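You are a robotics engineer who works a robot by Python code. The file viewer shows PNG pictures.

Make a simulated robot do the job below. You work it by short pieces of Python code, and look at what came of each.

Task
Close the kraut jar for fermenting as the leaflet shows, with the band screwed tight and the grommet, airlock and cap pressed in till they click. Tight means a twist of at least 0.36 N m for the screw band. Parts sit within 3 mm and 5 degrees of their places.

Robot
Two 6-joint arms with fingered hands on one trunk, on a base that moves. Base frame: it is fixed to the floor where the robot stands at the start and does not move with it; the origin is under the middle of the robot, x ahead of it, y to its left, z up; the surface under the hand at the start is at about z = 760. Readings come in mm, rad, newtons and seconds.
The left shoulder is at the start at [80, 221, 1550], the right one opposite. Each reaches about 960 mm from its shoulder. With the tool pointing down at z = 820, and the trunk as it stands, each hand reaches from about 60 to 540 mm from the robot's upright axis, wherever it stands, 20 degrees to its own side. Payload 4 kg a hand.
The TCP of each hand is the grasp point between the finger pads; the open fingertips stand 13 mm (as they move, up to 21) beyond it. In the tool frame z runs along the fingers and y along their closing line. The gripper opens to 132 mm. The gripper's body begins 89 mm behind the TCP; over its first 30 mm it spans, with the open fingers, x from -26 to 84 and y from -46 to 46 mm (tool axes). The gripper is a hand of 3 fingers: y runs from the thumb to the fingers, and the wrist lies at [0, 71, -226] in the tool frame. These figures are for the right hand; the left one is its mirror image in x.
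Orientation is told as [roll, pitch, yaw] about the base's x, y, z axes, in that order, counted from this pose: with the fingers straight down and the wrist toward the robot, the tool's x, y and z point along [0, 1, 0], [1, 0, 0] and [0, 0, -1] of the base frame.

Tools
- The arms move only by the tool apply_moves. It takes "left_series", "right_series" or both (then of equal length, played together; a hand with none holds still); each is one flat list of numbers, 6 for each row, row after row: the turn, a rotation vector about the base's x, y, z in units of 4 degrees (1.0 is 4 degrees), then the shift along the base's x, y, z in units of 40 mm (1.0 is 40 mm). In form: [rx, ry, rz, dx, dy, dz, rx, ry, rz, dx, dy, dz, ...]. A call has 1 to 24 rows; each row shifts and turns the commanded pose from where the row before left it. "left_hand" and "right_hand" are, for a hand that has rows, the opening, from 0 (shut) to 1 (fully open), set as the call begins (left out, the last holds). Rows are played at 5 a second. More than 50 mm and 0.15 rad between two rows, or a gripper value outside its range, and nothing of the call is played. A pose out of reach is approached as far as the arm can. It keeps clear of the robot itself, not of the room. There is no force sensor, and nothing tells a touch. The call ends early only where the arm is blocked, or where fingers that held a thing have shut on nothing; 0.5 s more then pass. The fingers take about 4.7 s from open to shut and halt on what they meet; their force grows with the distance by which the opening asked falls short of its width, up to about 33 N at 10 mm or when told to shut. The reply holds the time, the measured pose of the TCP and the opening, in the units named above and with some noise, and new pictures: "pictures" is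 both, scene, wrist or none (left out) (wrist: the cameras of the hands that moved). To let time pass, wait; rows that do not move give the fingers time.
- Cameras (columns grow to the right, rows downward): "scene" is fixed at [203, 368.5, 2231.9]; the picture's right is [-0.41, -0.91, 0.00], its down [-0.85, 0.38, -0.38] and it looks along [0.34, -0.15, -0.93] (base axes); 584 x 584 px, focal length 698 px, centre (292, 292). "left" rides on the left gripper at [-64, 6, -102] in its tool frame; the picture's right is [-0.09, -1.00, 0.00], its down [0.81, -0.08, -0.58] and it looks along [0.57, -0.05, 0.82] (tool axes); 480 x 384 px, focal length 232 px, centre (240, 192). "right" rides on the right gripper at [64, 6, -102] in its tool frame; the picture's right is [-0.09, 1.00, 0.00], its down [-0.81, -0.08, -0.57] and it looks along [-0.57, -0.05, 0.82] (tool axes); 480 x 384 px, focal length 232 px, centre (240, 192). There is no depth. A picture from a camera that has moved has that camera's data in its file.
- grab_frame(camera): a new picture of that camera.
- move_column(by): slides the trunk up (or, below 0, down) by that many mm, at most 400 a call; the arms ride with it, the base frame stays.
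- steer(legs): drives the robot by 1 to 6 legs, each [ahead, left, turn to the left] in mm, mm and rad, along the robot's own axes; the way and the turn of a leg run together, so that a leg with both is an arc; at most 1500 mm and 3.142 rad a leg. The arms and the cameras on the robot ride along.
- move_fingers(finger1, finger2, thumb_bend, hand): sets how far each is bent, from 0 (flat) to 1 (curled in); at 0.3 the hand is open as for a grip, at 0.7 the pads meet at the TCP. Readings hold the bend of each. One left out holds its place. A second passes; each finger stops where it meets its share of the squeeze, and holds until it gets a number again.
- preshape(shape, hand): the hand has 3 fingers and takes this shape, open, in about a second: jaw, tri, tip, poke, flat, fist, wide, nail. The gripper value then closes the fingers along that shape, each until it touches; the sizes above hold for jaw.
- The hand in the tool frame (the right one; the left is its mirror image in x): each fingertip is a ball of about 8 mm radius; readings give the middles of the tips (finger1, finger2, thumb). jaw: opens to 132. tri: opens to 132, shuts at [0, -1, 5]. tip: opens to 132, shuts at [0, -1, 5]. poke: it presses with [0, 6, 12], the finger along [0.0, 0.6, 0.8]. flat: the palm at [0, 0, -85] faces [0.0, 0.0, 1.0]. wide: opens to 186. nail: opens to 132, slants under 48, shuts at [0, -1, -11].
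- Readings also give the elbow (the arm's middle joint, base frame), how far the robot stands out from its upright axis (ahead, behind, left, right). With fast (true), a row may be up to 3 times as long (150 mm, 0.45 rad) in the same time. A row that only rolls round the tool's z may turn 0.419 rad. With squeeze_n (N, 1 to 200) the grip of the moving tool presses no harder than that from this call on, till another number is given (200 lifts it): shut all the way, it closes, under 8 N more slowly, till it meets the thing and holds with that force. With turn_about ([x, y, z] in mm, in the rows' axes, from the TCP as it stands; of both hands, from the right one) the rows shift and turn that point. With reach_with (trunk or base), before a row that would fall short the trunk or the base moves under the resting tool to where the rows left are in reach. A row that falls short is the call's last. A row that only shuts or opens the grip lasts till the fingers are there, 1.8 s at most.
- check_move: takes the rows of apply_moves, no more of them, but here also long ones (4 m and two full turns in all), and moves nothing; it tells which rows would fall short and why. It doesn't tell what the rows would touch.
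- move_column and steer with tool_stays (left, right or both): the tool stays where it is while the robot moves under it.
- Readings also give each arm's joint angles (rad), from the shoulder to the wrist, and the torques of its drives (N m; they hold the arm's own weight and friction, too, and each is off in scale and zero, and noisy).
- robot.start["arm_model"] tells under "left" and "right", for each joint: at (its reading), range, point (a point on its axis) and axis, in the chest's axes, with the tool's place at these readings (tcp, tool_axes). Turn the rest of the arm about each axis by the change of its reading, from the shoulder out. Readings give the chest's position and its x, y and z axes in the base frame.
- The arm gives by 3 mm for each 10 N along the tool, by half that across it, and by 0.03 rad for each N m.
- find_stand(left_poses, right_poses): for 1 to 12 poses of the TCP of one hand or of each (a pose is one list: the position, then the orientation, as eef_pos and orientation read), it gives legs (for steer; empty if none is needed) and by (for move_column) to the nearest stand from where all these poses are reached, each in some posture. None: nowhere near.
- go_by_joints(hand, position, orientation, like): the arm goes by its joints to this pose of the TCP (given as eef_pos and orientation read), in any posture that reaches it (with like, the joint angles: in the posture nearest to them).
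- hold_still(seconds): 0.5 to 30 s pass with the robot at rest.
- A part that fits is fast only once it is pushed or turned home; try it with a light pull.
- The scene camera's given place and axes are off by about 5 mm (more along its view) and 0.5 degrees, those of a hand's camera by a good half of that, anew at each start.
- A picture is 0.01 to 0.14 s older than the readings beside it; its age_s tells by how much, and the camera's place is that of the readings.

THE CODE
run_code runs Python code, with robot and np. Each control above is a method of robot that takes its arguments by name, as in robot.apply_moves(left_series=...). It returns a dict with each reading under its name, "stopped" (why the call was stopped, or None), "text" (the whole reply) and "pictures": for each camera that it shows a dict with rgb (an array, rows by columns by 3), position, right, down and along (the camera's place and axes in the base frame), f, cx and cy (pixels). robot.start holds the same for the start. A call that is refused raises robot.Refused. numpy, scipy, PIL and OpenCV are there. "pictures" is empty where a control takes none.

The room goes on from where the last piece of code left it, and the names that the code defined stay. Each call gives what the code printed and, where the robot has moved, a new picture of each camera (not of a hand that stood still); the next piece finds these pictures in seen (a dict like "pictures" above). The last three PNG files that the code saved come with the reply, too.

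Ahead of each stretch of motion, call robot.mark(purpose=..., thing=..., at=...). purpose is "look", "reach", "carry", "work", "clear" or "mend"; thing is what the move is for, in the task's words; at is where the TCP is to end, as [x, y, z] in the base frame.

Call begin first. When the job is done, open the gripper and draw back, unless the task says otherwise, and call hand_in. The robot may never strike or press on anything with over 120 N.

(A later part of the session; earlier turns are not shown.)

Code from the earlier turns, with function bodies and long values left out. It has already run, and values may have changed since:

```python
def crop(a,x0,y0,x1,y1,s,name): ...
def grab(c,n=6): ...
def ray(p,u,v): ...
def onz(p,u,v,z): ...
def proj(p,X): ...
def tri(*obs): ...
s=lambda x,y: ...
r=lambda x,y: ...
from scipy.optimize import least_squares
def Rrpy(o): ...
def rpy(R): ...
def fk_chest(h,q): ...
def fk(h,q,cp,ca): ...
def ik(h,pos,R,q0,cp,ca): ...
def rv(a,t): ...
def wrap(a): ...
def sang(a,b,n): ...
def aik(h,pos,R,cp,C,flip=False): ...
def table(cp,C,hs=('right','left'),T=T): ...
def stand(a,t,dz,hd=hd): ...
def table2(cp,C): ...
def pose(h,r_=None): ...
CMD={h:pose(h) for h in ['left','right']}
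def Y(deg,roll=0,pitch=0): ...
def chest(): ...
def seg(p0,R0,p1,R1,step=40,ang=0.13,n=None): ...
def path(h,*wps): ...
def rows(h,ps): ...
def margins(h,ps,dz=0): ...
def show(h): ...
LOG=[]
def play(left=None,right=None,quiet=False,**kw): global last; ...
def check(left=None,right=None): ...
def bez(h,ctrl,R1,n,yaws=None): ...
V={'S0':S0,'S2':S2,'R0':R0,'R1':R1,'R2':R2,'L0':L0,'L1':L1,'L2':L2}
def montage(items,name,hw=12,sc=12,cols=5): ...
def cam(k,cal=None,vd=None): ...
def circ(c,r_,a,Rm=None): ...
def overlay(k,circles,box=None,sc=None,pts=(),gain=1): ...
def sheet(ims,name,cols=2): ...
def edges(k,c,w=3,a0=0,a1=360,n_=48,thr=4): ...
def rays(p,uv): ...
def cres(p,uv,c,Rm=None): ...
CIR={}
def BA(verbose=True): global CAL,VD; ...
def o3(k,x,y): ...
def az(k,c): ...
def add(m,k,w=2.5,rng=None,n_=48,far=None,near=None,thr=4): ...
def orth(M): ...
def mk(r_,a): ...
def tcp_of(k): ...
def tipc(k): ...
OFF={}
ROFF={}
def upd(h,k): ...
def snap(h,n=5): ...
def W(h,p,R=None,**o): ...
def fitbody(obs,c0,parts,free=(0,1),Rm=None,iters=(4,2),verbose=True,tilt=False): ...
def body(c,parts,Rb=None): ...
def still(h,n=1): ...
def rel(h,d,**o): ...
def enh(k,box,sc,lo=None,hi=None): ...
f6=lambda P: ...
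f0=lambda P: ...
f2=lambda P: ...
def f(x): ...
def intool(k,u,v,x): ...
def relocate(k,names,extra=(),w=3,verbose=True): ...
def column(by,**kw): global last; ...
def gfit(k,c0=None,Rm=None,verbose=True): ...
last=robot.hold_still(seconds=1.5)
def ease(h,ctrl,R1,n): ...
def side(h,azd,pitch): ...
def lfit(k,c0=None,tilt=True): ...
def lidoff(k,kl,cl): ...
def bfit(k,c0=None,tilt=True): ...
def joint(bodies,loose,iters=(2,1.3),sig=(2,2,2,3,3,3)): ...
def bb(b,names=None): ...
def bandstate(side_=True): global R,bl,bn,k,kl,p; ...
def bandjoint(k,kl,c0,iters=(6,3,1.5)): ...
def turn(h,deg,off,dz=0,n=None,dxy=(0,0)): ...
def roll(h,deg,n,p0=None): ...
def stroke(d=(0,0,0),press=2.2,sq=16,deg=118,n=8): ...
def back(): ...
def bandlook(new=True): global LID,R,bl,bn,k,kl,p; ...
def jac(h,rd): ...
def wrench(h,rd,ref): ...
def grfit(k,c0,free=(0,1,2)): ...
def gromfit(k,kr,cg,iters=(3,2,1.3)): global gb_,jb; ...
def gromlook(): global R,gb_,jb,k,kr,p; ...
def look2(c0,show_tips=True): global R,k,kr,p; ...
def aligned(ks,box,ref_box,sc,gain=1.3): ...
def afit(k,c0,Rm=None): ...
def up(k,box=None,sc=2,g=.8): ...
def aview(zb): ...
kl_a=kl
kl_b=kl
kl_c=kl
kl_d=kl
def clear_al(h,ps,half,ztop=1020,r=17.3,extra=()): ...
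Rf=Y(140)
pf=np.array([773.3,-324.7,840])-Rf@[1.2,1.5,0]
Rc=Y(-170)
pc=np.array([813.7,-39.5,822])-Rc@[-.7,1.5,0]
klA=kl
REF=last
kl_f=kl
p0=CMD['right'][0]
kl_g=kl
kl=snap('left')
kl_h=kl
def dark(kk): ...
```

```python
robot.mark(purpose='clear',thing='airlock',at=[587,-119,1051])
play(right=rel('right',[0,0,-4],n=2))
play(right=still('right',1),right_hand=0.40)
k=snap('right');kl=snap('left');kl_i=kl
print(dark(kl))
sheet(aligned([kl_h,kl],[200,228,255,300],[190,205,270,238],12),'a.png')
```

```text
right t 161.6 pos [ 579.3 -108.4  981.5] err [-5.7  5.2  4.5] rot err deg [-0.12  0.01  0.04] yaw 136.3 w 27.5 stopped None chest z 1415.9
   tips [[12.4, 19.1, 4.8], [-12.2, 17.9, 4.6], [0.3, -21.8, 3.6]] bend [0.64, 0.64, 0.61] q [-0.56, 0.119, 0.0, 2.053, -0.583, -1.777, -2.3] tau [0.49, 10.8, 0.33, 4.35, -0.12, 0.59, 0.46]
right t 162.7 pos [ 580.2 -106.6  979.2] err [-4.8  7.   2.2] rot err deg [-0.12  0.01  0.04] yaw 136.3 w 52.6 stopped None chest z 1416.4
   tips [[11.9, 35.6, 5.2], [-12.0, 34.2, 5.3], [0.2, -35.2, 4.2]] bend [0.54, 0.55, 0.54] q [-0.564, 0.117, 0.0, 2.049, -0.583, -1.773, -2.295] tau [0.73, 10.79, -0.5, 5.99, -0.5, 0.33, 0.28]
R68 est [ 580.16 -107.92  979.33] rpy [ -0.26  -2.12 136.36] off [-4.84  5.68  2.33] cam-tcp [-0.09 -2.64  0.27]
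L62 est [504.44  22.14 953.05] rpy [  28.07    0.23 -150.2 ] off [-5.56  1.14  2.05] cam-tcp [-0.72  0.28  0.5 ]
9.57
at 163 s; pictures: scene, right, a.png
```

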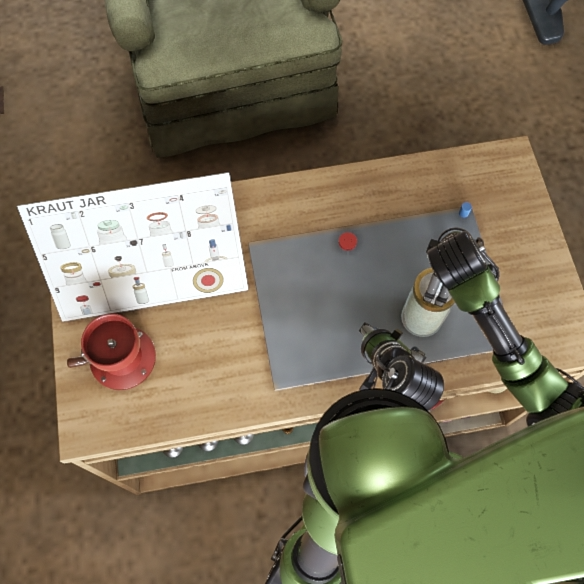

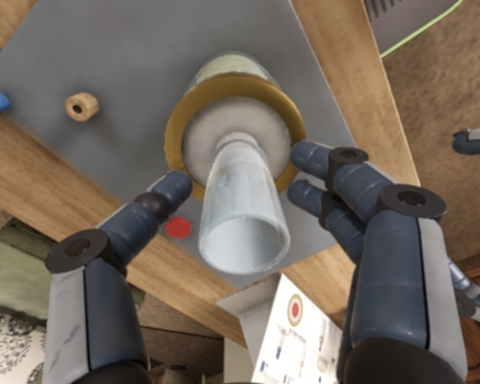

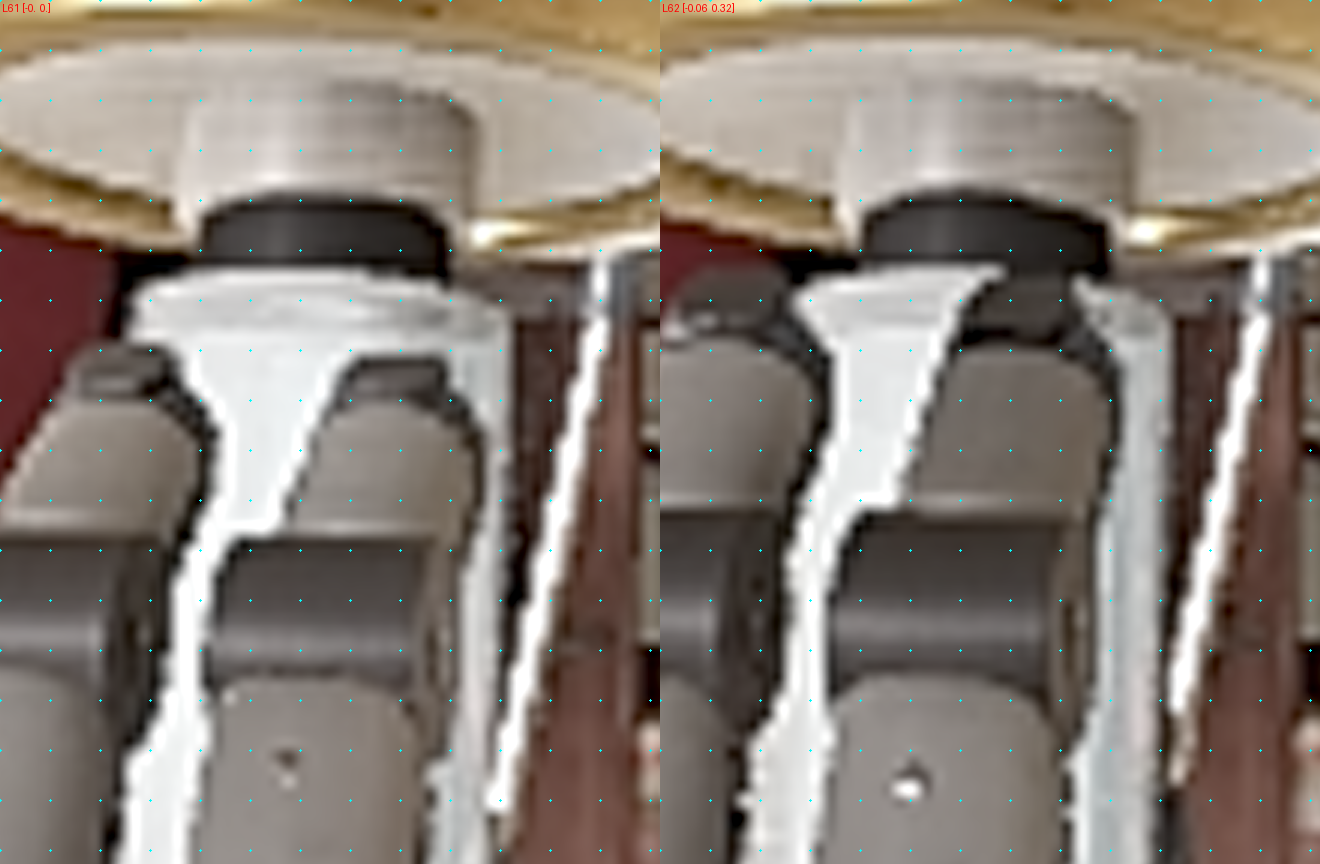

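```python
OFF['right']=np.array([-5.8,4.3,2.3]);o=OFF['right'];p0=CMD['right'][0]+[-.5,-2.2,0]
pr=ease('right',[p0+[0,0,62],p0+[0,0,100],p0+[10,5,125],pf-o+[-20,20,235],pf-o+[0,0,70],pf-o],Rf,21)
print(clear_al('right',pr,35,ztop=1023),margins('right',pr).min())
o=OFF['left']
pl=still('left',3)+ease('left',[np.array([620,55,955])-o,pc-o+[-10,15,100],pc-o],ROFF['left'].T@Rc,18)
play(right=pr[:6],quiet=True)
k=snap('right');kl=snap('left');kA=k;klA=kl;print('dark',dark(kl))
sheet(aligned(['L53',kl],[195,228,255,330],[190,205,270,238],10),'a.png')
if dark(kl)<6.8:
    robot.mark(purpose='reach',thing='float',at=[float(v) for v in pf-[0,0,37]])
    pl=ease('left',[np.array([620,55,955])-o,pc-o+[-10,15,100],pc-o],ROFF['left'].T@Rc,16)
    play(left=pl,right=pr[6:],right_hand=0.30,left_hand=0.44)
    k=snap('right');kl=snap('left')
```

```text
[  8.   8.   9.   8.   9.  15.  22.  28.  31.  38.  57.  85. 116. 149. 177. 198. 212. 222. 227. 229. 229.] 0.10714636040452685
R69 est [ 585.75 -116.69 1048.24] rpy [ -0.35  -1.68 137.37] off [-5.89  4.45  2.13] cam-tcp [-0.9  -0.78  0.67]
L63 est [504.43  22.14 952.94] rpy [  28.07    0.23 -150.2 ] off [-5.57  1.14  1.94] cam-tcp [-0.74  0.28  0.48]
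dark 6.19
left t 168.9 pos [815.1 -42.  819.3] err [-5.76 -0.93 -0.65] rot err deg [-0.24  0.36 -0.06] yaw -169.8 w 57.7 stopped None chest z 1413.8
   tips [[-12.0, 37.5, 5.5], [11.3, 37.1, 4.5], [-0.1, -37.9, 4.1]] bend [0.52, 0.52, 0.52] q [-0.314, 0.508, 0.0, 1.005, -0.527, -1.025, -2.238] tau [1.6, 19.11, 0.43, 7.01, -0.21, 0.56, -0.16]
right t 168.9 pos [ 775.3 -323.   838.1] err [-5.72  6.04  0.4 ] rot err deg [ 0.18  0.3  -0.2 ] yaw 139.8 w 38.7 stopped None chest z 1413.8
   tips [[11.8, 28.3, 5.2], [-11.4, 28.4, 6.3], [0.3, -28.4, 4.1]] bend [0.58, 0.58, 0.58] q [-0.08, 0.518, 0.0, 1.042, -0.405, -0.979, -2.477] tau [0.36, 18.71, -0.07, 6.0, -0.41, 0.48, 0.32]
R70 est [ 775.13 -324.49  838.59] rpy [  0.01  -0.39 139.79] off [-5.89  4.56  0.89] cam-tcp [-0.34 -2.98  0.99]
L64 est [814.73 -42.07 819.82] rpy [   0.07   -0.28 -169.8 ] off [-6.13 -1.   -0.13] cam-tcp [-0.74 -0.14  1.03]
at 169 s; pictures: scene, right, left, a.png
```

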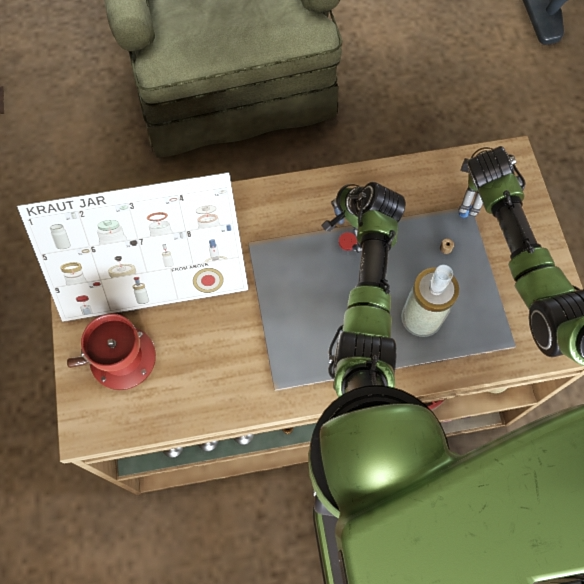

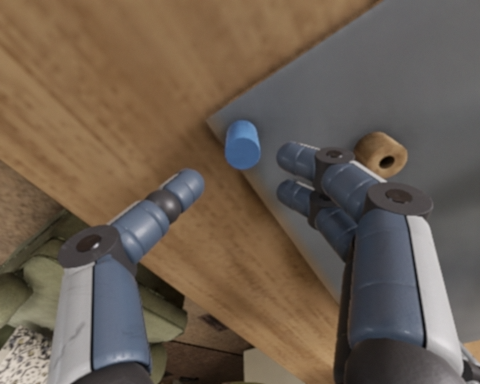

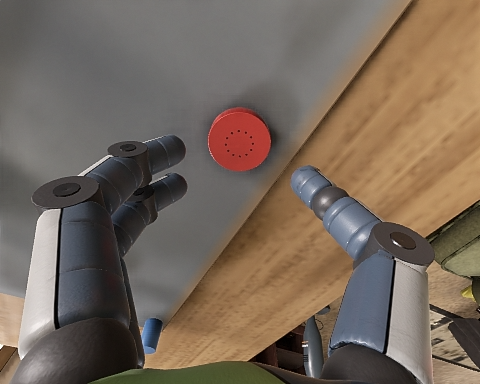

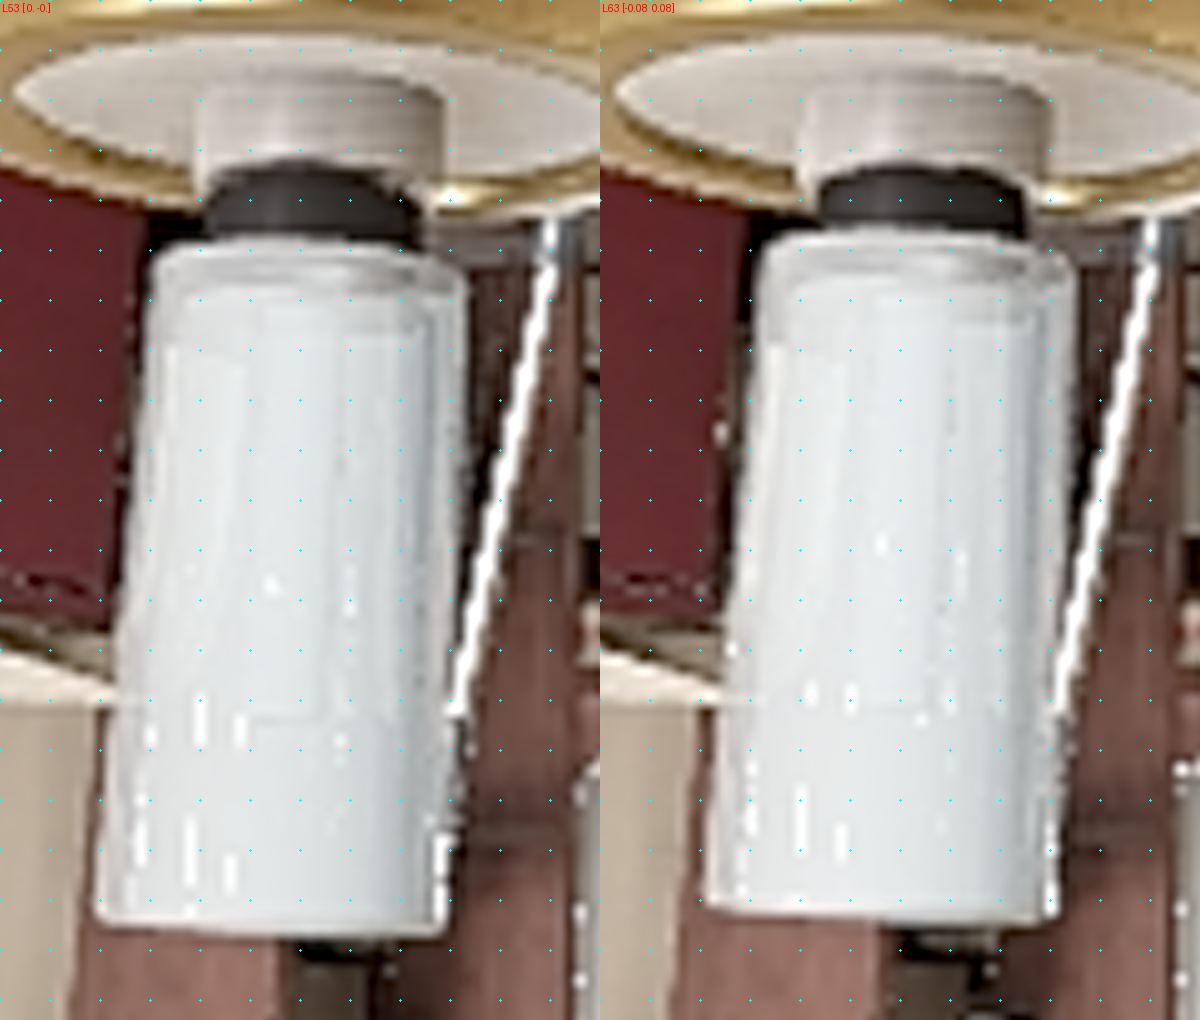

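```python
kF=k;klC=kl
sheet([up(kl,[195,95,285,185],8),enh(kl,[195,95,285,185],8),up('L63',[350,140,395,180],16),up('L46',[350,140,395,180],16)],'a.png')
FP={'top':(0,11.5),'bot':(-33.5,11.5)}
cf=fitbody([(k,'top','far',180),(k,'bot','near',80)],CIR['float'][:3],FP,free=(0,1,2))
cf=fitbody([(k,'top','far',180),(k,'bot','near',80)],CIR['float'][:3],FP)
p,R=tcp_of(k);print('float in tool',R.T@(cf-p),cf-p)
overlay(k,body(cf,FP),box=[205,105,285,185]).save('b.png')
print(CIR['cap'])
```

```text
fit [ 772.48 -325.58  802.43] axis [0. 0.] [('R70', 'top', 56, 0.11, 0.32), ('R70', 'bot', 26, -0.12, 0.15)]
fit [ 773.04 -325.05  800.77] axis [0. 0.] [('R70', 'top', 56, -0.07, 0.3), ('R70', 'bot', 26, -0.41, 0.41)]
float in tool [ 0.55  1.78 38.33] [ -1.92   0.93 -38.32]
[813.66 -39.52 777.82  21.03]
at 169 s; pictures: a.png, b.png
```

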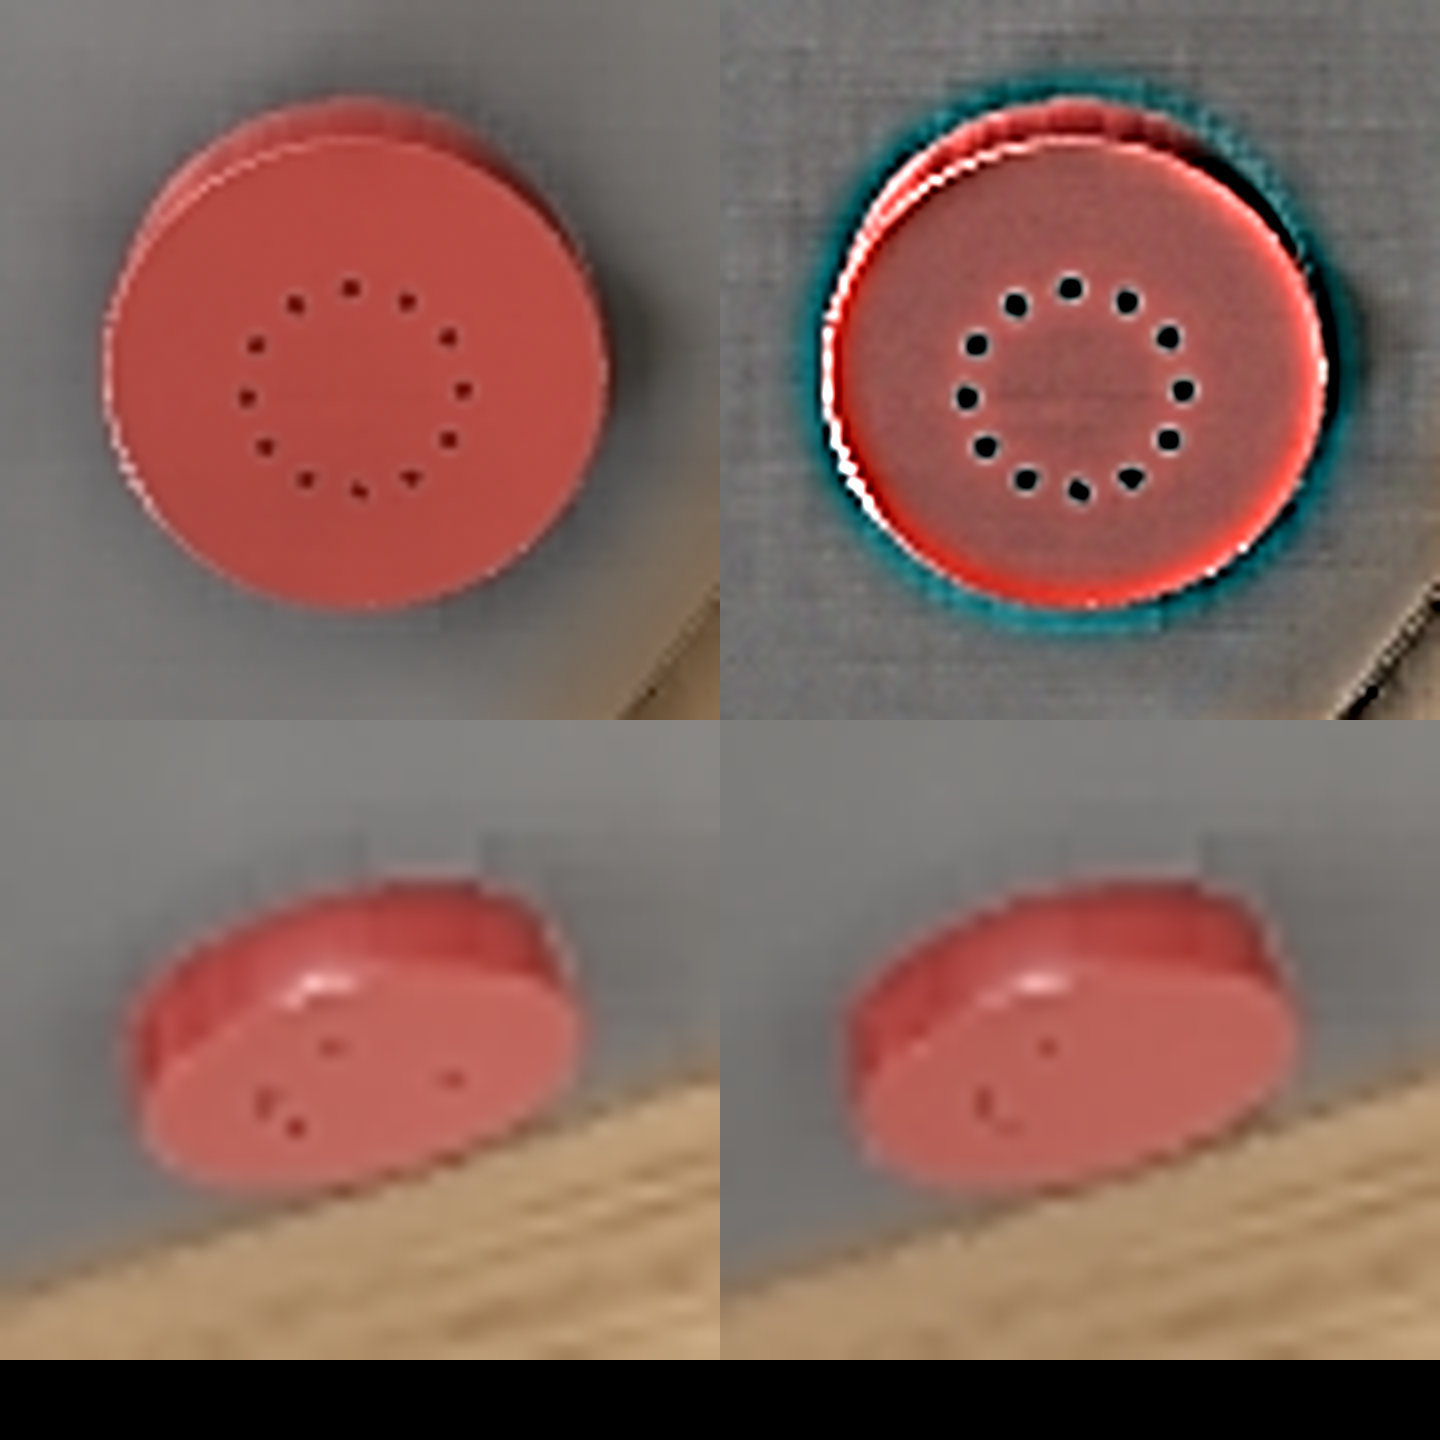

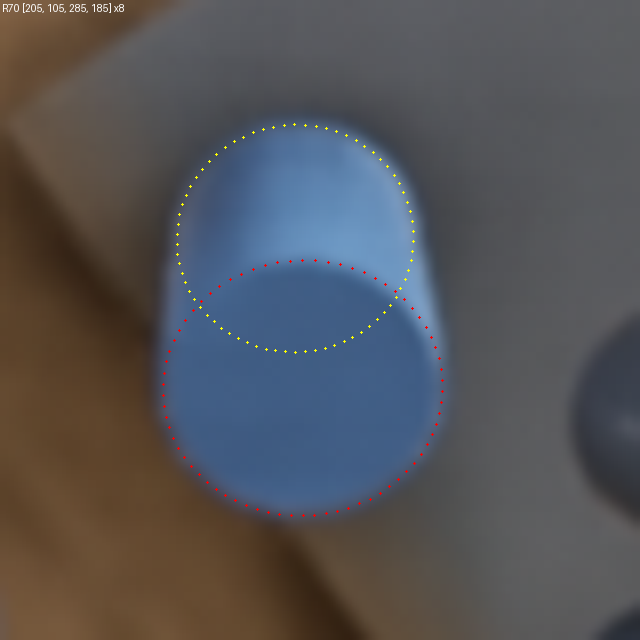

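```python
def capdims(obs,c0,r0=20.8,h0=10):
    x=np.array([*c0,r0,h0],float)
    for w in (2.5,1.5):
        E=[]
        for kk,part,mode,hf in obs:
            a=az(kk,x[:3])+(180 if mode=='far' else 0);cc=[x[0],x[1],x[2]-(x[4] if part=='bot' else 0),x[3]]
            E.append((cam(kk),part,edges(kk,cc,w,a-hf,a+hf,40,thr=3)))
        f=lambda x:np.concatenate([cres(p,uv,np.array([x[0],x[1],x[2]-(x[4] if part=='bot' else 0),x[3]])) for p,part,uv in E]+[[(x[2]-x[4]-767)/.05]])
        s=least_squares(f,x,loss='cauchy',f_scale=.5);x=s.x
    print(x,np.median(abs(s.fun)));return x
x=capdims([(kl,'top','far',100),(kl,'bot','near',65)],CIR['cap'][:3],h0=10.8)
for kk in ['L63','L46']: capdims([(kk,'top','far',85),(kk,'bot','near',80)],CIR['cap'][:3],h0=10.8)
p,R=tcp_of(kl);print('cap in tool',R.T@(x[:3]-p),x[:3]-p)
overlay(kl,[x[:4],[x[0],x[1],x[2]-x[4],x[3]]],box=[195,95,285,185]).save('a.png')
# earlier touches of the mat by the left hand
for l in LOG:
    if 26<l['time_s']<28 or 110<l['time_s']<112: print(l['time_s'],l['left_eef_pos'],l['left_fingertips'],l['left_joint torques'])
```

```text
[812.74 -39.38 778.1   21.08  11.1 ] 0.13985643692768635
[814.54 -37.93 781.53  19.73  14.53] 0.15369712416831588
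[814.71 -38.76 781.57  19.7   14.57] 0.17612156215282573
cap in tool [-3.11  0.94 42.23] [ -1.62   2.76 -42.23]
26.6 [821.7, 86.3, 782.6] [[-12.1, 55.3, 4.6], [11.3, 55.6, 5.2], [-0.1, -57.1, 3.5]] [1.71, 16.84, 0.45, 5.73, -0.02, 0.61, -0.1]
27.8 [821.8, 84.2, 783.3] [[-11.5, 46.0, 4.7], [12.1, 44.2, 5.2], [-0.3, -44.8, 4.3]] [1.53, 13.38, 0.36, 3.63, 0.2, 0.38, -0.14]
110.2 [785.0, 187.8, 786.7] [[-11.8, 23.9, 4.6], [11.8, 23.5, 5.5], [0.0, -25.1, 3.3]] [1.77, 17.92, 0.47, 6.15, -0.39, 0.23, -0.13]
111.8 [784.1, 185.1, 787.9] [[-12.4, 13.9, 4.8], [11.9, 14.9, 5.4], [0.0, -17.6, 3.4]] [1.51, 17.21, 0.4, 6.54, -0.38, 0.16, -0.18]
at 169 s; pictures: a.png
```

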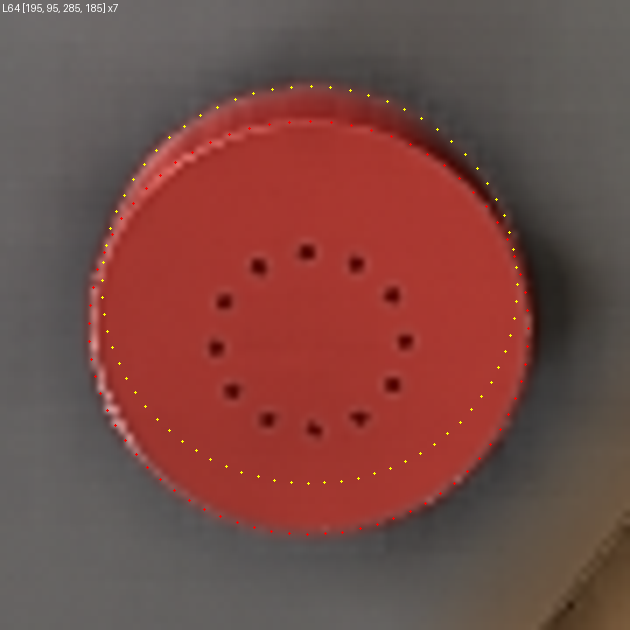

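```python
cc=x.copy();CP={'top':(0,21.05),'bot':(-11.1,21.05)}
pL,RL=tcp_of(kl);pR,RR=tcp_of(k)
dl=(cc[:3]-RL@[-.7,1.5,0])-pL;dl[2]=781.6-819.8
dr=(cf-RR@[1.0,1.5,0])-pR;dr[2]=800.3-838.6
print(dl,dr)
REF=last
play(left=ease('left',[CMD['left'][0]+dl*[1,1,.5],CMD['left'][0]+dl],CMD['left'][1],5),right=ease('right',[CMD['right'][0]+dr*[1,1,.5],CMD['right'][0]+dr],CMD['right'][1],5),left_hand=0.39,right_hand=0.25)
print('wrench',wrench('left',last,REF))
k=snap('right');kl=snap('left')
c1=fitbody([(kl,'top','far',100),(kl,'bot','near',65)],cc[:3],CP,free=(0,1,2));p,R=tcp_of(kl);print('cap in tool',R.T@(c1-p))
c2=fitbody([(k,'top','far',180),(k,'bot','near',80)],cf,FP);p,R=tcp_of(k);print('float in tool',R.T@(c2-p))
sheet([overlay(kl,body(c1,CP)+tipc(kl),box=[150,100,330,240],sc=4),overlay(k,body(c2,FP)+tipc(k),box=[150,100,330,240],sc=4)],'a.png')
```

```text
[ -0.02   2.34 -38.2 ] [ -0.13   0.72 -38.3 ]
left t 170.3 pos [813.8 -39.6 783.7] err [-7.04 -0.87  1.95] rot err deg [-0.35  0.34 -0.01] yaw -169.7 w 51.7 stopped None chest z 1413.9
   tips [[-12.2, 33.9, 4.9], [11.8, 34.5, 4.6], [-0.1, -34.5, 4.1]] bend [0.54, 0.54, 0.54] q [-0.312, 0.538, 0.0, 0.846, -0.571, -0.913, -2.159] tau [2.15, 19.3, 0.43, 5.72, -0.26, 0.51, -0.18]
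right t 170.3 pos [ 777.  -323.2  801.3] err [-3.89  5.12  1.9 ] rot err deg [ 0.18  0.3  -0.2 ] yaw 139.8 w 32.5 stopped None chest z 1413.9
   tips [[12.2, 25.4, 5.1], [-11.4, 23.8, 5.7], [0.2, -26.3, 3.8]] bend [0.6, 0.6, 0.6] q [-0.082, 0.55, 0.0, 0.881, -0.445, -0.862, -2.409] tau [1.08, 18.82, -0.1, 6.32, -0.32, 0.51, 0.23]
wrench [ 9.   -4.49 -6.87  1.16  1.55  0.44]
R71 est [ 776.67 -324.45  801.91] rpy [  0.    -0.39 139.82] off [-4.21  3.87  2.51] cam-tcp [-0.65 -2.51  1.22]
L65 est [813.96 -40.07 783.37] rpy [   0.09   -0.35 -169.72] off [-6.88 -1.34  1.62] cam-tcp [ 0.32 -0.94 -0.66]
fit [813.11 -39.61 777.88] axis [0. 0.] [('L65', 'top', 33, -0.02, 0.14), ('L65', 'bot', 20, 0.01, 0.11)]
cap in tool [-1.09  0.79  5.16]
fit [ 773.89 -325.35  800.77] axis [0. 0.] [('R71', 'top', 57, 0.04, 0.27), ('R71', 'bot', 26, -0.37, 0.37)]
float in tool [1.31 2.09 1.76]
at 170 s; pictures: scene, right, left, a.png
```

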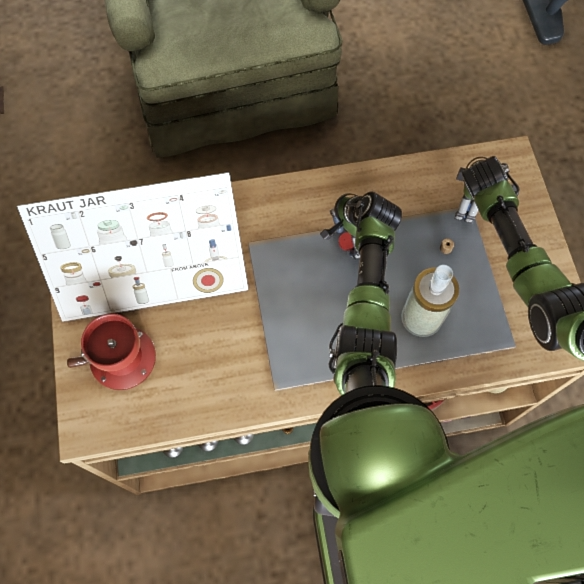

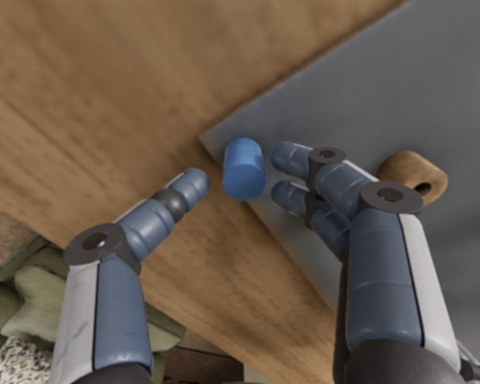

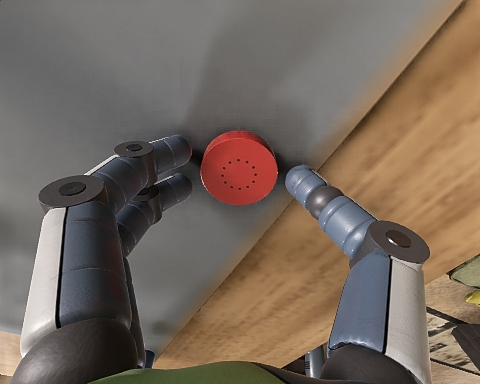

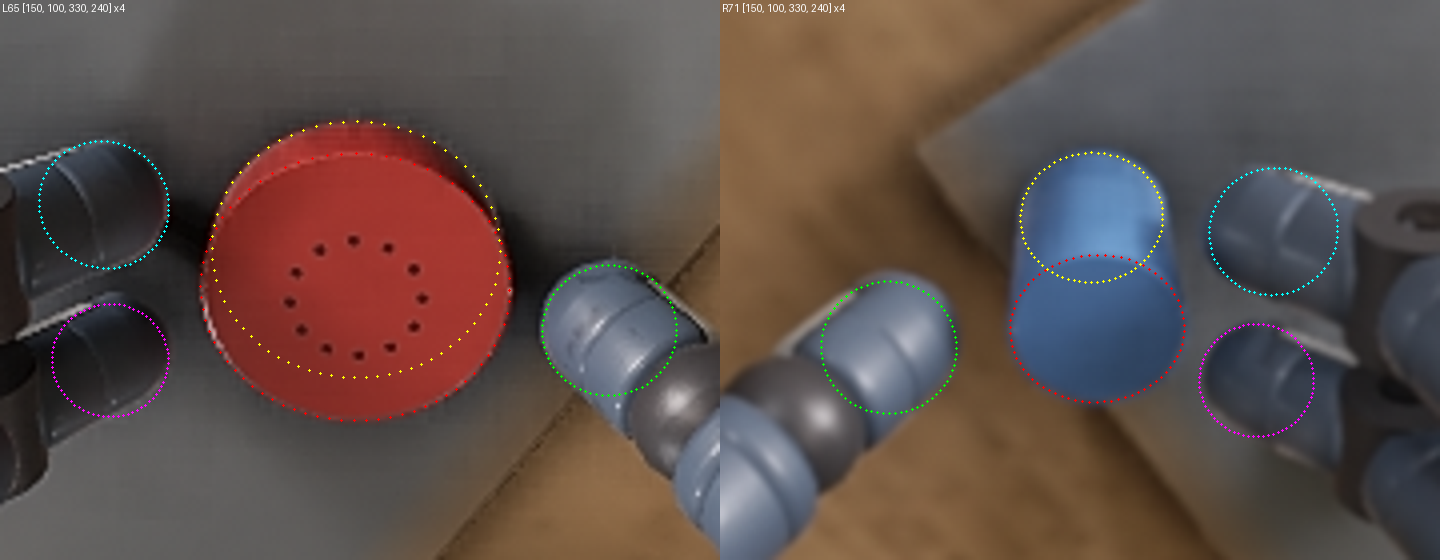

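```python
REF=last
play(left=rel('left',[0.3,0,-2.6],n=1),right=rel('right',[-.3,0.2,-1.5],n=1))
kl=snap('left')
c1=fitbody([(kl,'top','far',100),(kl,'bot','near',65)],cc[:3],CP,free=(0,1,2));p,R=tcp_of(kl);ct=R.T@(c1-p);print('cap in tool',ct)
if ct[2]<4.3:
    play(left=still('left'),right=still('right'),left_hand=0,right_hand=0,squeeze_n=12)
    k=snap('right');kl=snap('left')
    c1,Rb1=fitbody([(kl,'top','far',70),(kl,'bot','near',45),(kl,'top','near',60)],c1,CP,free=(0,1,2),tilt=True);p,R=tcp_of(kl);print('cap in tool',R.T@(c1-p))
    c2=fitbody([(k,'top','far',180),(k,'bot','near',80)],c2,FP);p,R=tcp_of(k);print('float in tool',R.T@(c2-p))
sheet([overlay(kl,body(c1,CP)+tipc(kl),box=[150,100,330,240],sc=4),overlay(k,body(c2,FP)+tipc(k),box=[150,100,330,240],sc=4)],'a.png')
```

```text
left t 170.8 pos [813.8 -39.6 783.6] err [-7.34 -0.87  4.45] rot err deg [-0.53  0.36 -0.01] yaw -169.7 w 51.9 stopped None chest z 1415.3
   tips [[-12.2, 33.9, 4.9], [11.8, 34.5, 4.6], [-0.1, -34.5, 4.1]] bend [0.54, 0.54, 0.54] q [-0.311, 0.538, 0.0, 0.843, -0.571, -0.911, -2.159] tau [2.81, 16.76, 0.35, 4.21, -0.34, 0.4, -0.22]
right t 170.8 pos [ 776.3 -324.2  800.8] err [-4.29  3.92  2.9 ] rot err deg [ 0.18  0.3  -0.2 ] yaw 139.8 w 32.5 stopped None chest z 1415.3
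   tips [[12.2, 25.4, 5.1], [-11.4, 23.8, 5.7], [0.2, -26.3, 3.8]] bend [0.6, 0.6, 0.6] q [-0.082, 0.552, 0.0, 0.876, -0.447, -0.857, -2.405] tau [0.63, 19.44, -0.07, 5.95, -0.46, 0.49, 0.33]
L66 est [813.96 -40.03 783.26] rpy [   0.21   -0.38 -169.72] off [-7.18 -1.3   4.11] cam-tcp [ 0.33 -0.86 -0.68]
fit [813.24 -39.55 777.96] axis [0. 0.] [('L66', 'top', 33, -0.02, 0.13), ('L66', 'bot', 20, -0.01, 0.08)]
cap in tool [-1.06  0.68  4.96]
at 171 s; pictures: scene, a.png
```

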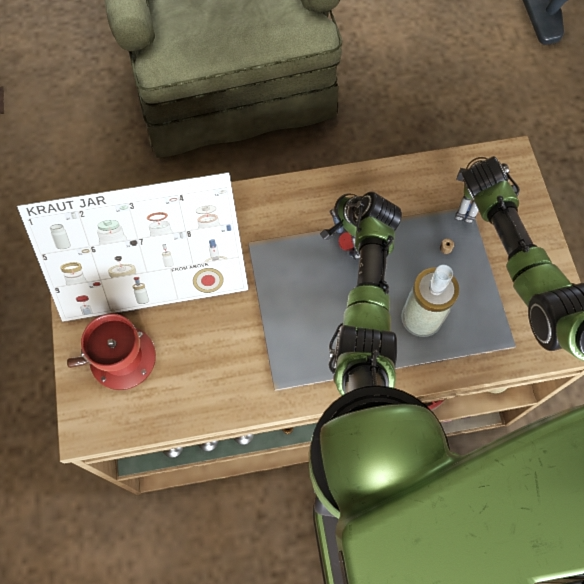

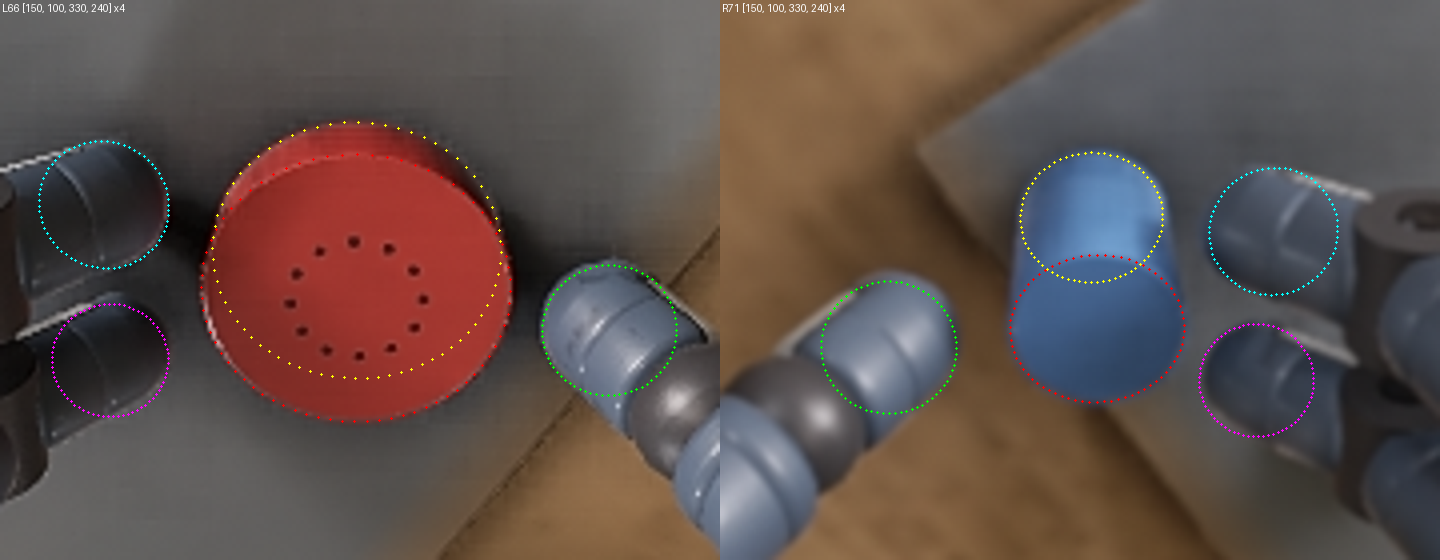

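```python
play(left=rel('left',[0,0,.8],n=1)*4,right=still('right',4),left_hand=0,right_hand=0,squeeze_n=12)
k=snap('right');kl=snap('left')
c1,Rb1=fitbody([(kl,'top','far',70),(kl,'bot','near',45),(kl,'top','near',60)],c1,CP,free=(0,1,2),tilt=True);p,R=tcp_of(kl);print('cap in tool',R.T@(c1-p))
c2,Rb2=fitbody([(k,'top','far',180),(k,'bot','near',80)],c2,FP,tilt=True);p,R=tcp_of(k);print('float in tool',R.T@(c2-p))
sheet([overlay(kl,body(c1,CP,Rb1)+tipc(kl),box=[150,100,330,240],sc=4),overlay(k,body(c2,FP,Rb2)+tipc(k),box=[150,100,330,240],sc=4)],'a.png')
```

```text
left t 172.7 pos [815.6 -39.5 783.3] err [-5.54 -0.77  3.35] rot err deg [-0.28  0.29 -0.06] yaw -169.8 w 35.1 stopped None chest z 1415.2
   tips [[-12.3, 26.3, 4.8], [12.2, 24.0, 5.3], [-0.3, -25.9, 3.9]] bend [0.59, 0.6, 0.59] q [-0.311, 0.541, 0.0, 0.838, -0.574, -0.909, -2.157] tau [1.68, 17.38, 0.47, 5.13, -0.15, 0.43, -0.17]
right t 172.7 pos [ 776.5 -324.1  800.6] err [-4.09  4.02  2.7 ] rot err deg [ 0.18  0.3  -0.2 ] yaw 139.8 w 12.9 stopped None chest z 1415.2
   tips [[12.3, 17.2, 6.3], [-12.0, 14.6, 5.0], [-0.2, -14.1, 4.2]] bend [0.64, 0.66, 0.67] q [-0.082, 0.552, 0.0, 0.874, -0.447, -0.857, -2.405] tau [1.28, 18.9, -0.04, 6.3, -0.35, 0.29, 0.21]
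R72 est [ 775.95 -324.67  801.01] rpy [  0.04  -0.36 139.83] off [-4.64  3.45  3.11] cam-tcp [-1.11 -1.15  0.83]
L67 est [815.34 -39.3  783.19] rpy [   0.03   -0.24 -169.8 ] off [-5.8  -0.57  3.24] cam-tcp [-0.51  0.4  -0.21]
fit [813.51 -38.88 778.02] axis [-0.44 -0.37] [('L67', 'top', 20, -0.02, 0.11), ('L67', 'bot', 15, 0.03, 0.22), ('L67', 'top', 20, 0.17, 0.35)]
cap in tool [-0.5   1.5   5.08]
fit [ 772.37 -323.18  800.77] axis [-0.94  1.37] [('R72', 'top', 54, -0.24, 0.36), ('R72', 'bot', 23, -0.13, 0.21)]
float in tool [0.36 3.64 0.68]
at 173 s; pictures: scene, right, left, a.png
```

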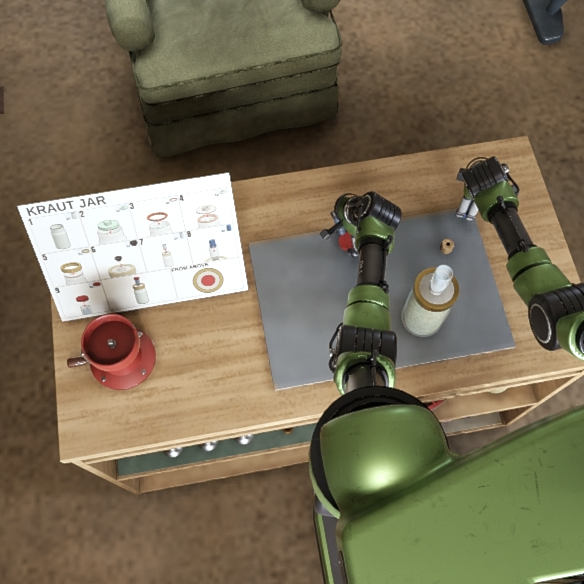

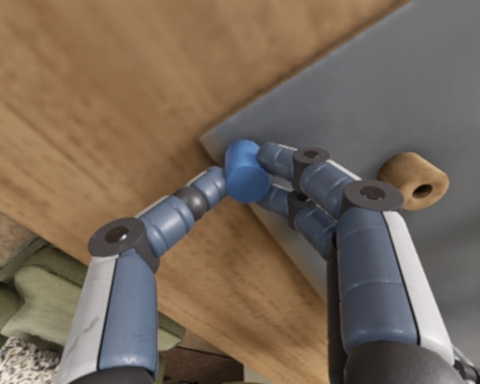

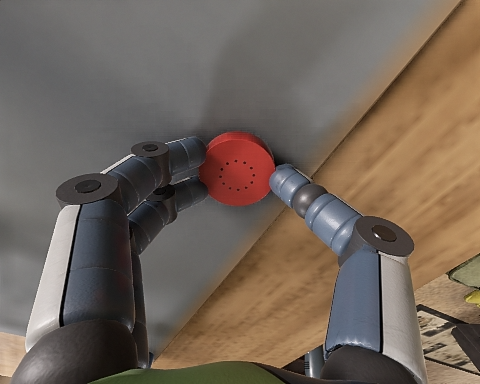

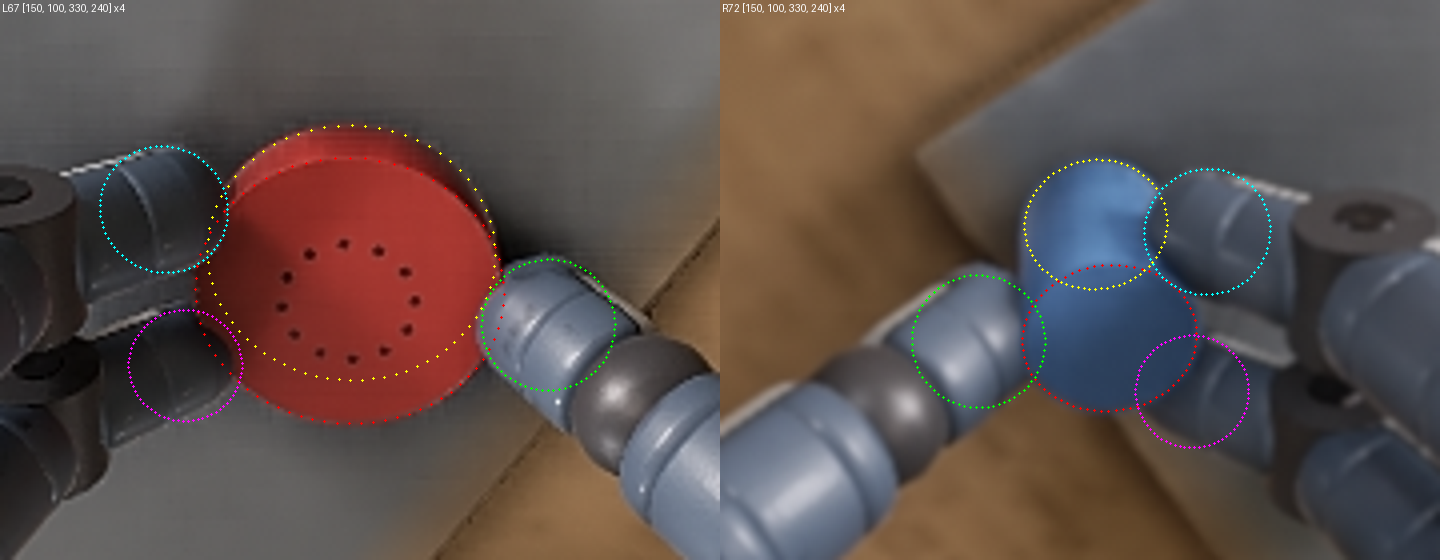

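```python
robot.mark(purpose='carry',thing='float',at=[579.5,-111.5,1040])
play(left=path('left',(CMD['left'][0]+[0,0,5],None,dict(n=1)),(CMD['left'][0]+[0,0,19],None,dict(n=2))),right=path('right',(CMD['right'][0]+[0,0,7],None,dict(n=1)),(CMD['right'][0]+[0,0,35],None,dict(n=2))))
k=snap('right');kl=snap('left')
def capfit(kl,t0=(-.5,1.5,5.1)):
    p,R=tcp_of(kl)
    c1,Rb1=fitbody([(kl,'top','far',50),(kl,'bot','near',45),(kl,'top','near',55),(kl,'top',70,20),(kl,'top',-70,20)],p+R@t0,CP,free=(0,1,2),tilt=True,Rm=R@np.diag([1,-1,-1]),iters=(4,2,1.3));print('cap in tool',R.T@(c1-p),'axis in tool',(R.T@Rb1[:,2])[:2]*57.3);return c1,Rb1
def flfit(k,t0=(.4,3.6,.7)):
    p,R=tcp_of(k)
    c2,Rb2=fitbody([(k,'top','far',180),(k,'bot','near',80)],p+R@t0,FP,tilt=True);print('float in tool',R.T@(c2-p),'bottom',R.T@(c2-33.5*Rb2[:,2]-p));return c2,Rb2
c1,Rb1=capfit(kl);c2,Rb2=flfit(k)
sheet([overlay(kl,body(c1,CP,Rb1),box=[150,100,330,240],sc=4),overlay(k,body(c2,FP,Rb2),box=[150,100,330,240],sc=4)],'a.png')
```

```text
left t 173.8 pos [813.7 -39.5 800.2] err [-7.44 -0.77  1.25] rot err deg [-0.24  0.36 -0.12] yaw -169.8 w 34.9 stopped None chest z 1415.3
   tips [[-12.3, 26.3, 4.8], [12.2, 24.0, 5.3], [-0.3, -25.9, 3.9]] bend [0.59, 0.6, 0.59] q [-0.312, 0.517, 0.0, 0.934, -0.546, -0.969, -2.203] tau [1.23, 20.36, 0.49, 6.54, -0.22, 0.5, -0.16]
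right t 173.8 pos [ 776.9 -323.1  834.8] err [-3.69  5.02  1.9 ] rot err deg [ 0.18  0.22 -0.2 ] yaw 139.8 w 12.9 stopped None chest z 1415.3
   tips [[12.3, 17.2, 6.3], [-12.0, 14.6, 5.0], [-0.2, -14.1, 4.2]] bend [0.64, 0.66, 0.67] q [-0.084, 0.522, 0.0, 1.026, -0.41, -0.969, -2.466] tau [0.27, 19.86, 0.7, 6.1, -0.25, 0.39, 0.25]
R73 est [ 776.61 -322.92  834.59] rpy [ -0.01  -0.36 139.82] off [-3.98  5.2   1.69] cam-tcp [-0.58  0.35 -0.41]
L68 est [813.74 -39.29 800.93] rpy [   0.04   -0.34 -169.82] off [-7.4  -0.56  1.98] cam-tcp [0.08 0.42 1.46]
fit [812.16 -39.64 795.06] axis [-1.24  1.75] [('L68', 'top', 11, 0.09, 0.33), ('L68', 'bot', 10, 0.09, 0.24), ('L68', 'top', 15, -0.05, 0.08), ('L68', 'top', 8, 0.25, 0.55), ('L68', 'top', 8, -0.02, 0.05)]
cap in tool [0.26 1.65 6.61] axis in tool [-1.86  1.23]
fit [ 773.09 -320.63  833.71] axis [-1.52  1.48] [('R73', 'top', 58, -0.19, 0.34), ('R73', 'bot', 24, -0.11, 0.15)]
float in tool [0.47 3.83 0.7 ] bottom [ 0.57  2.35 34.17]
at 174 s; pictures: scene, right, left, a.png
```

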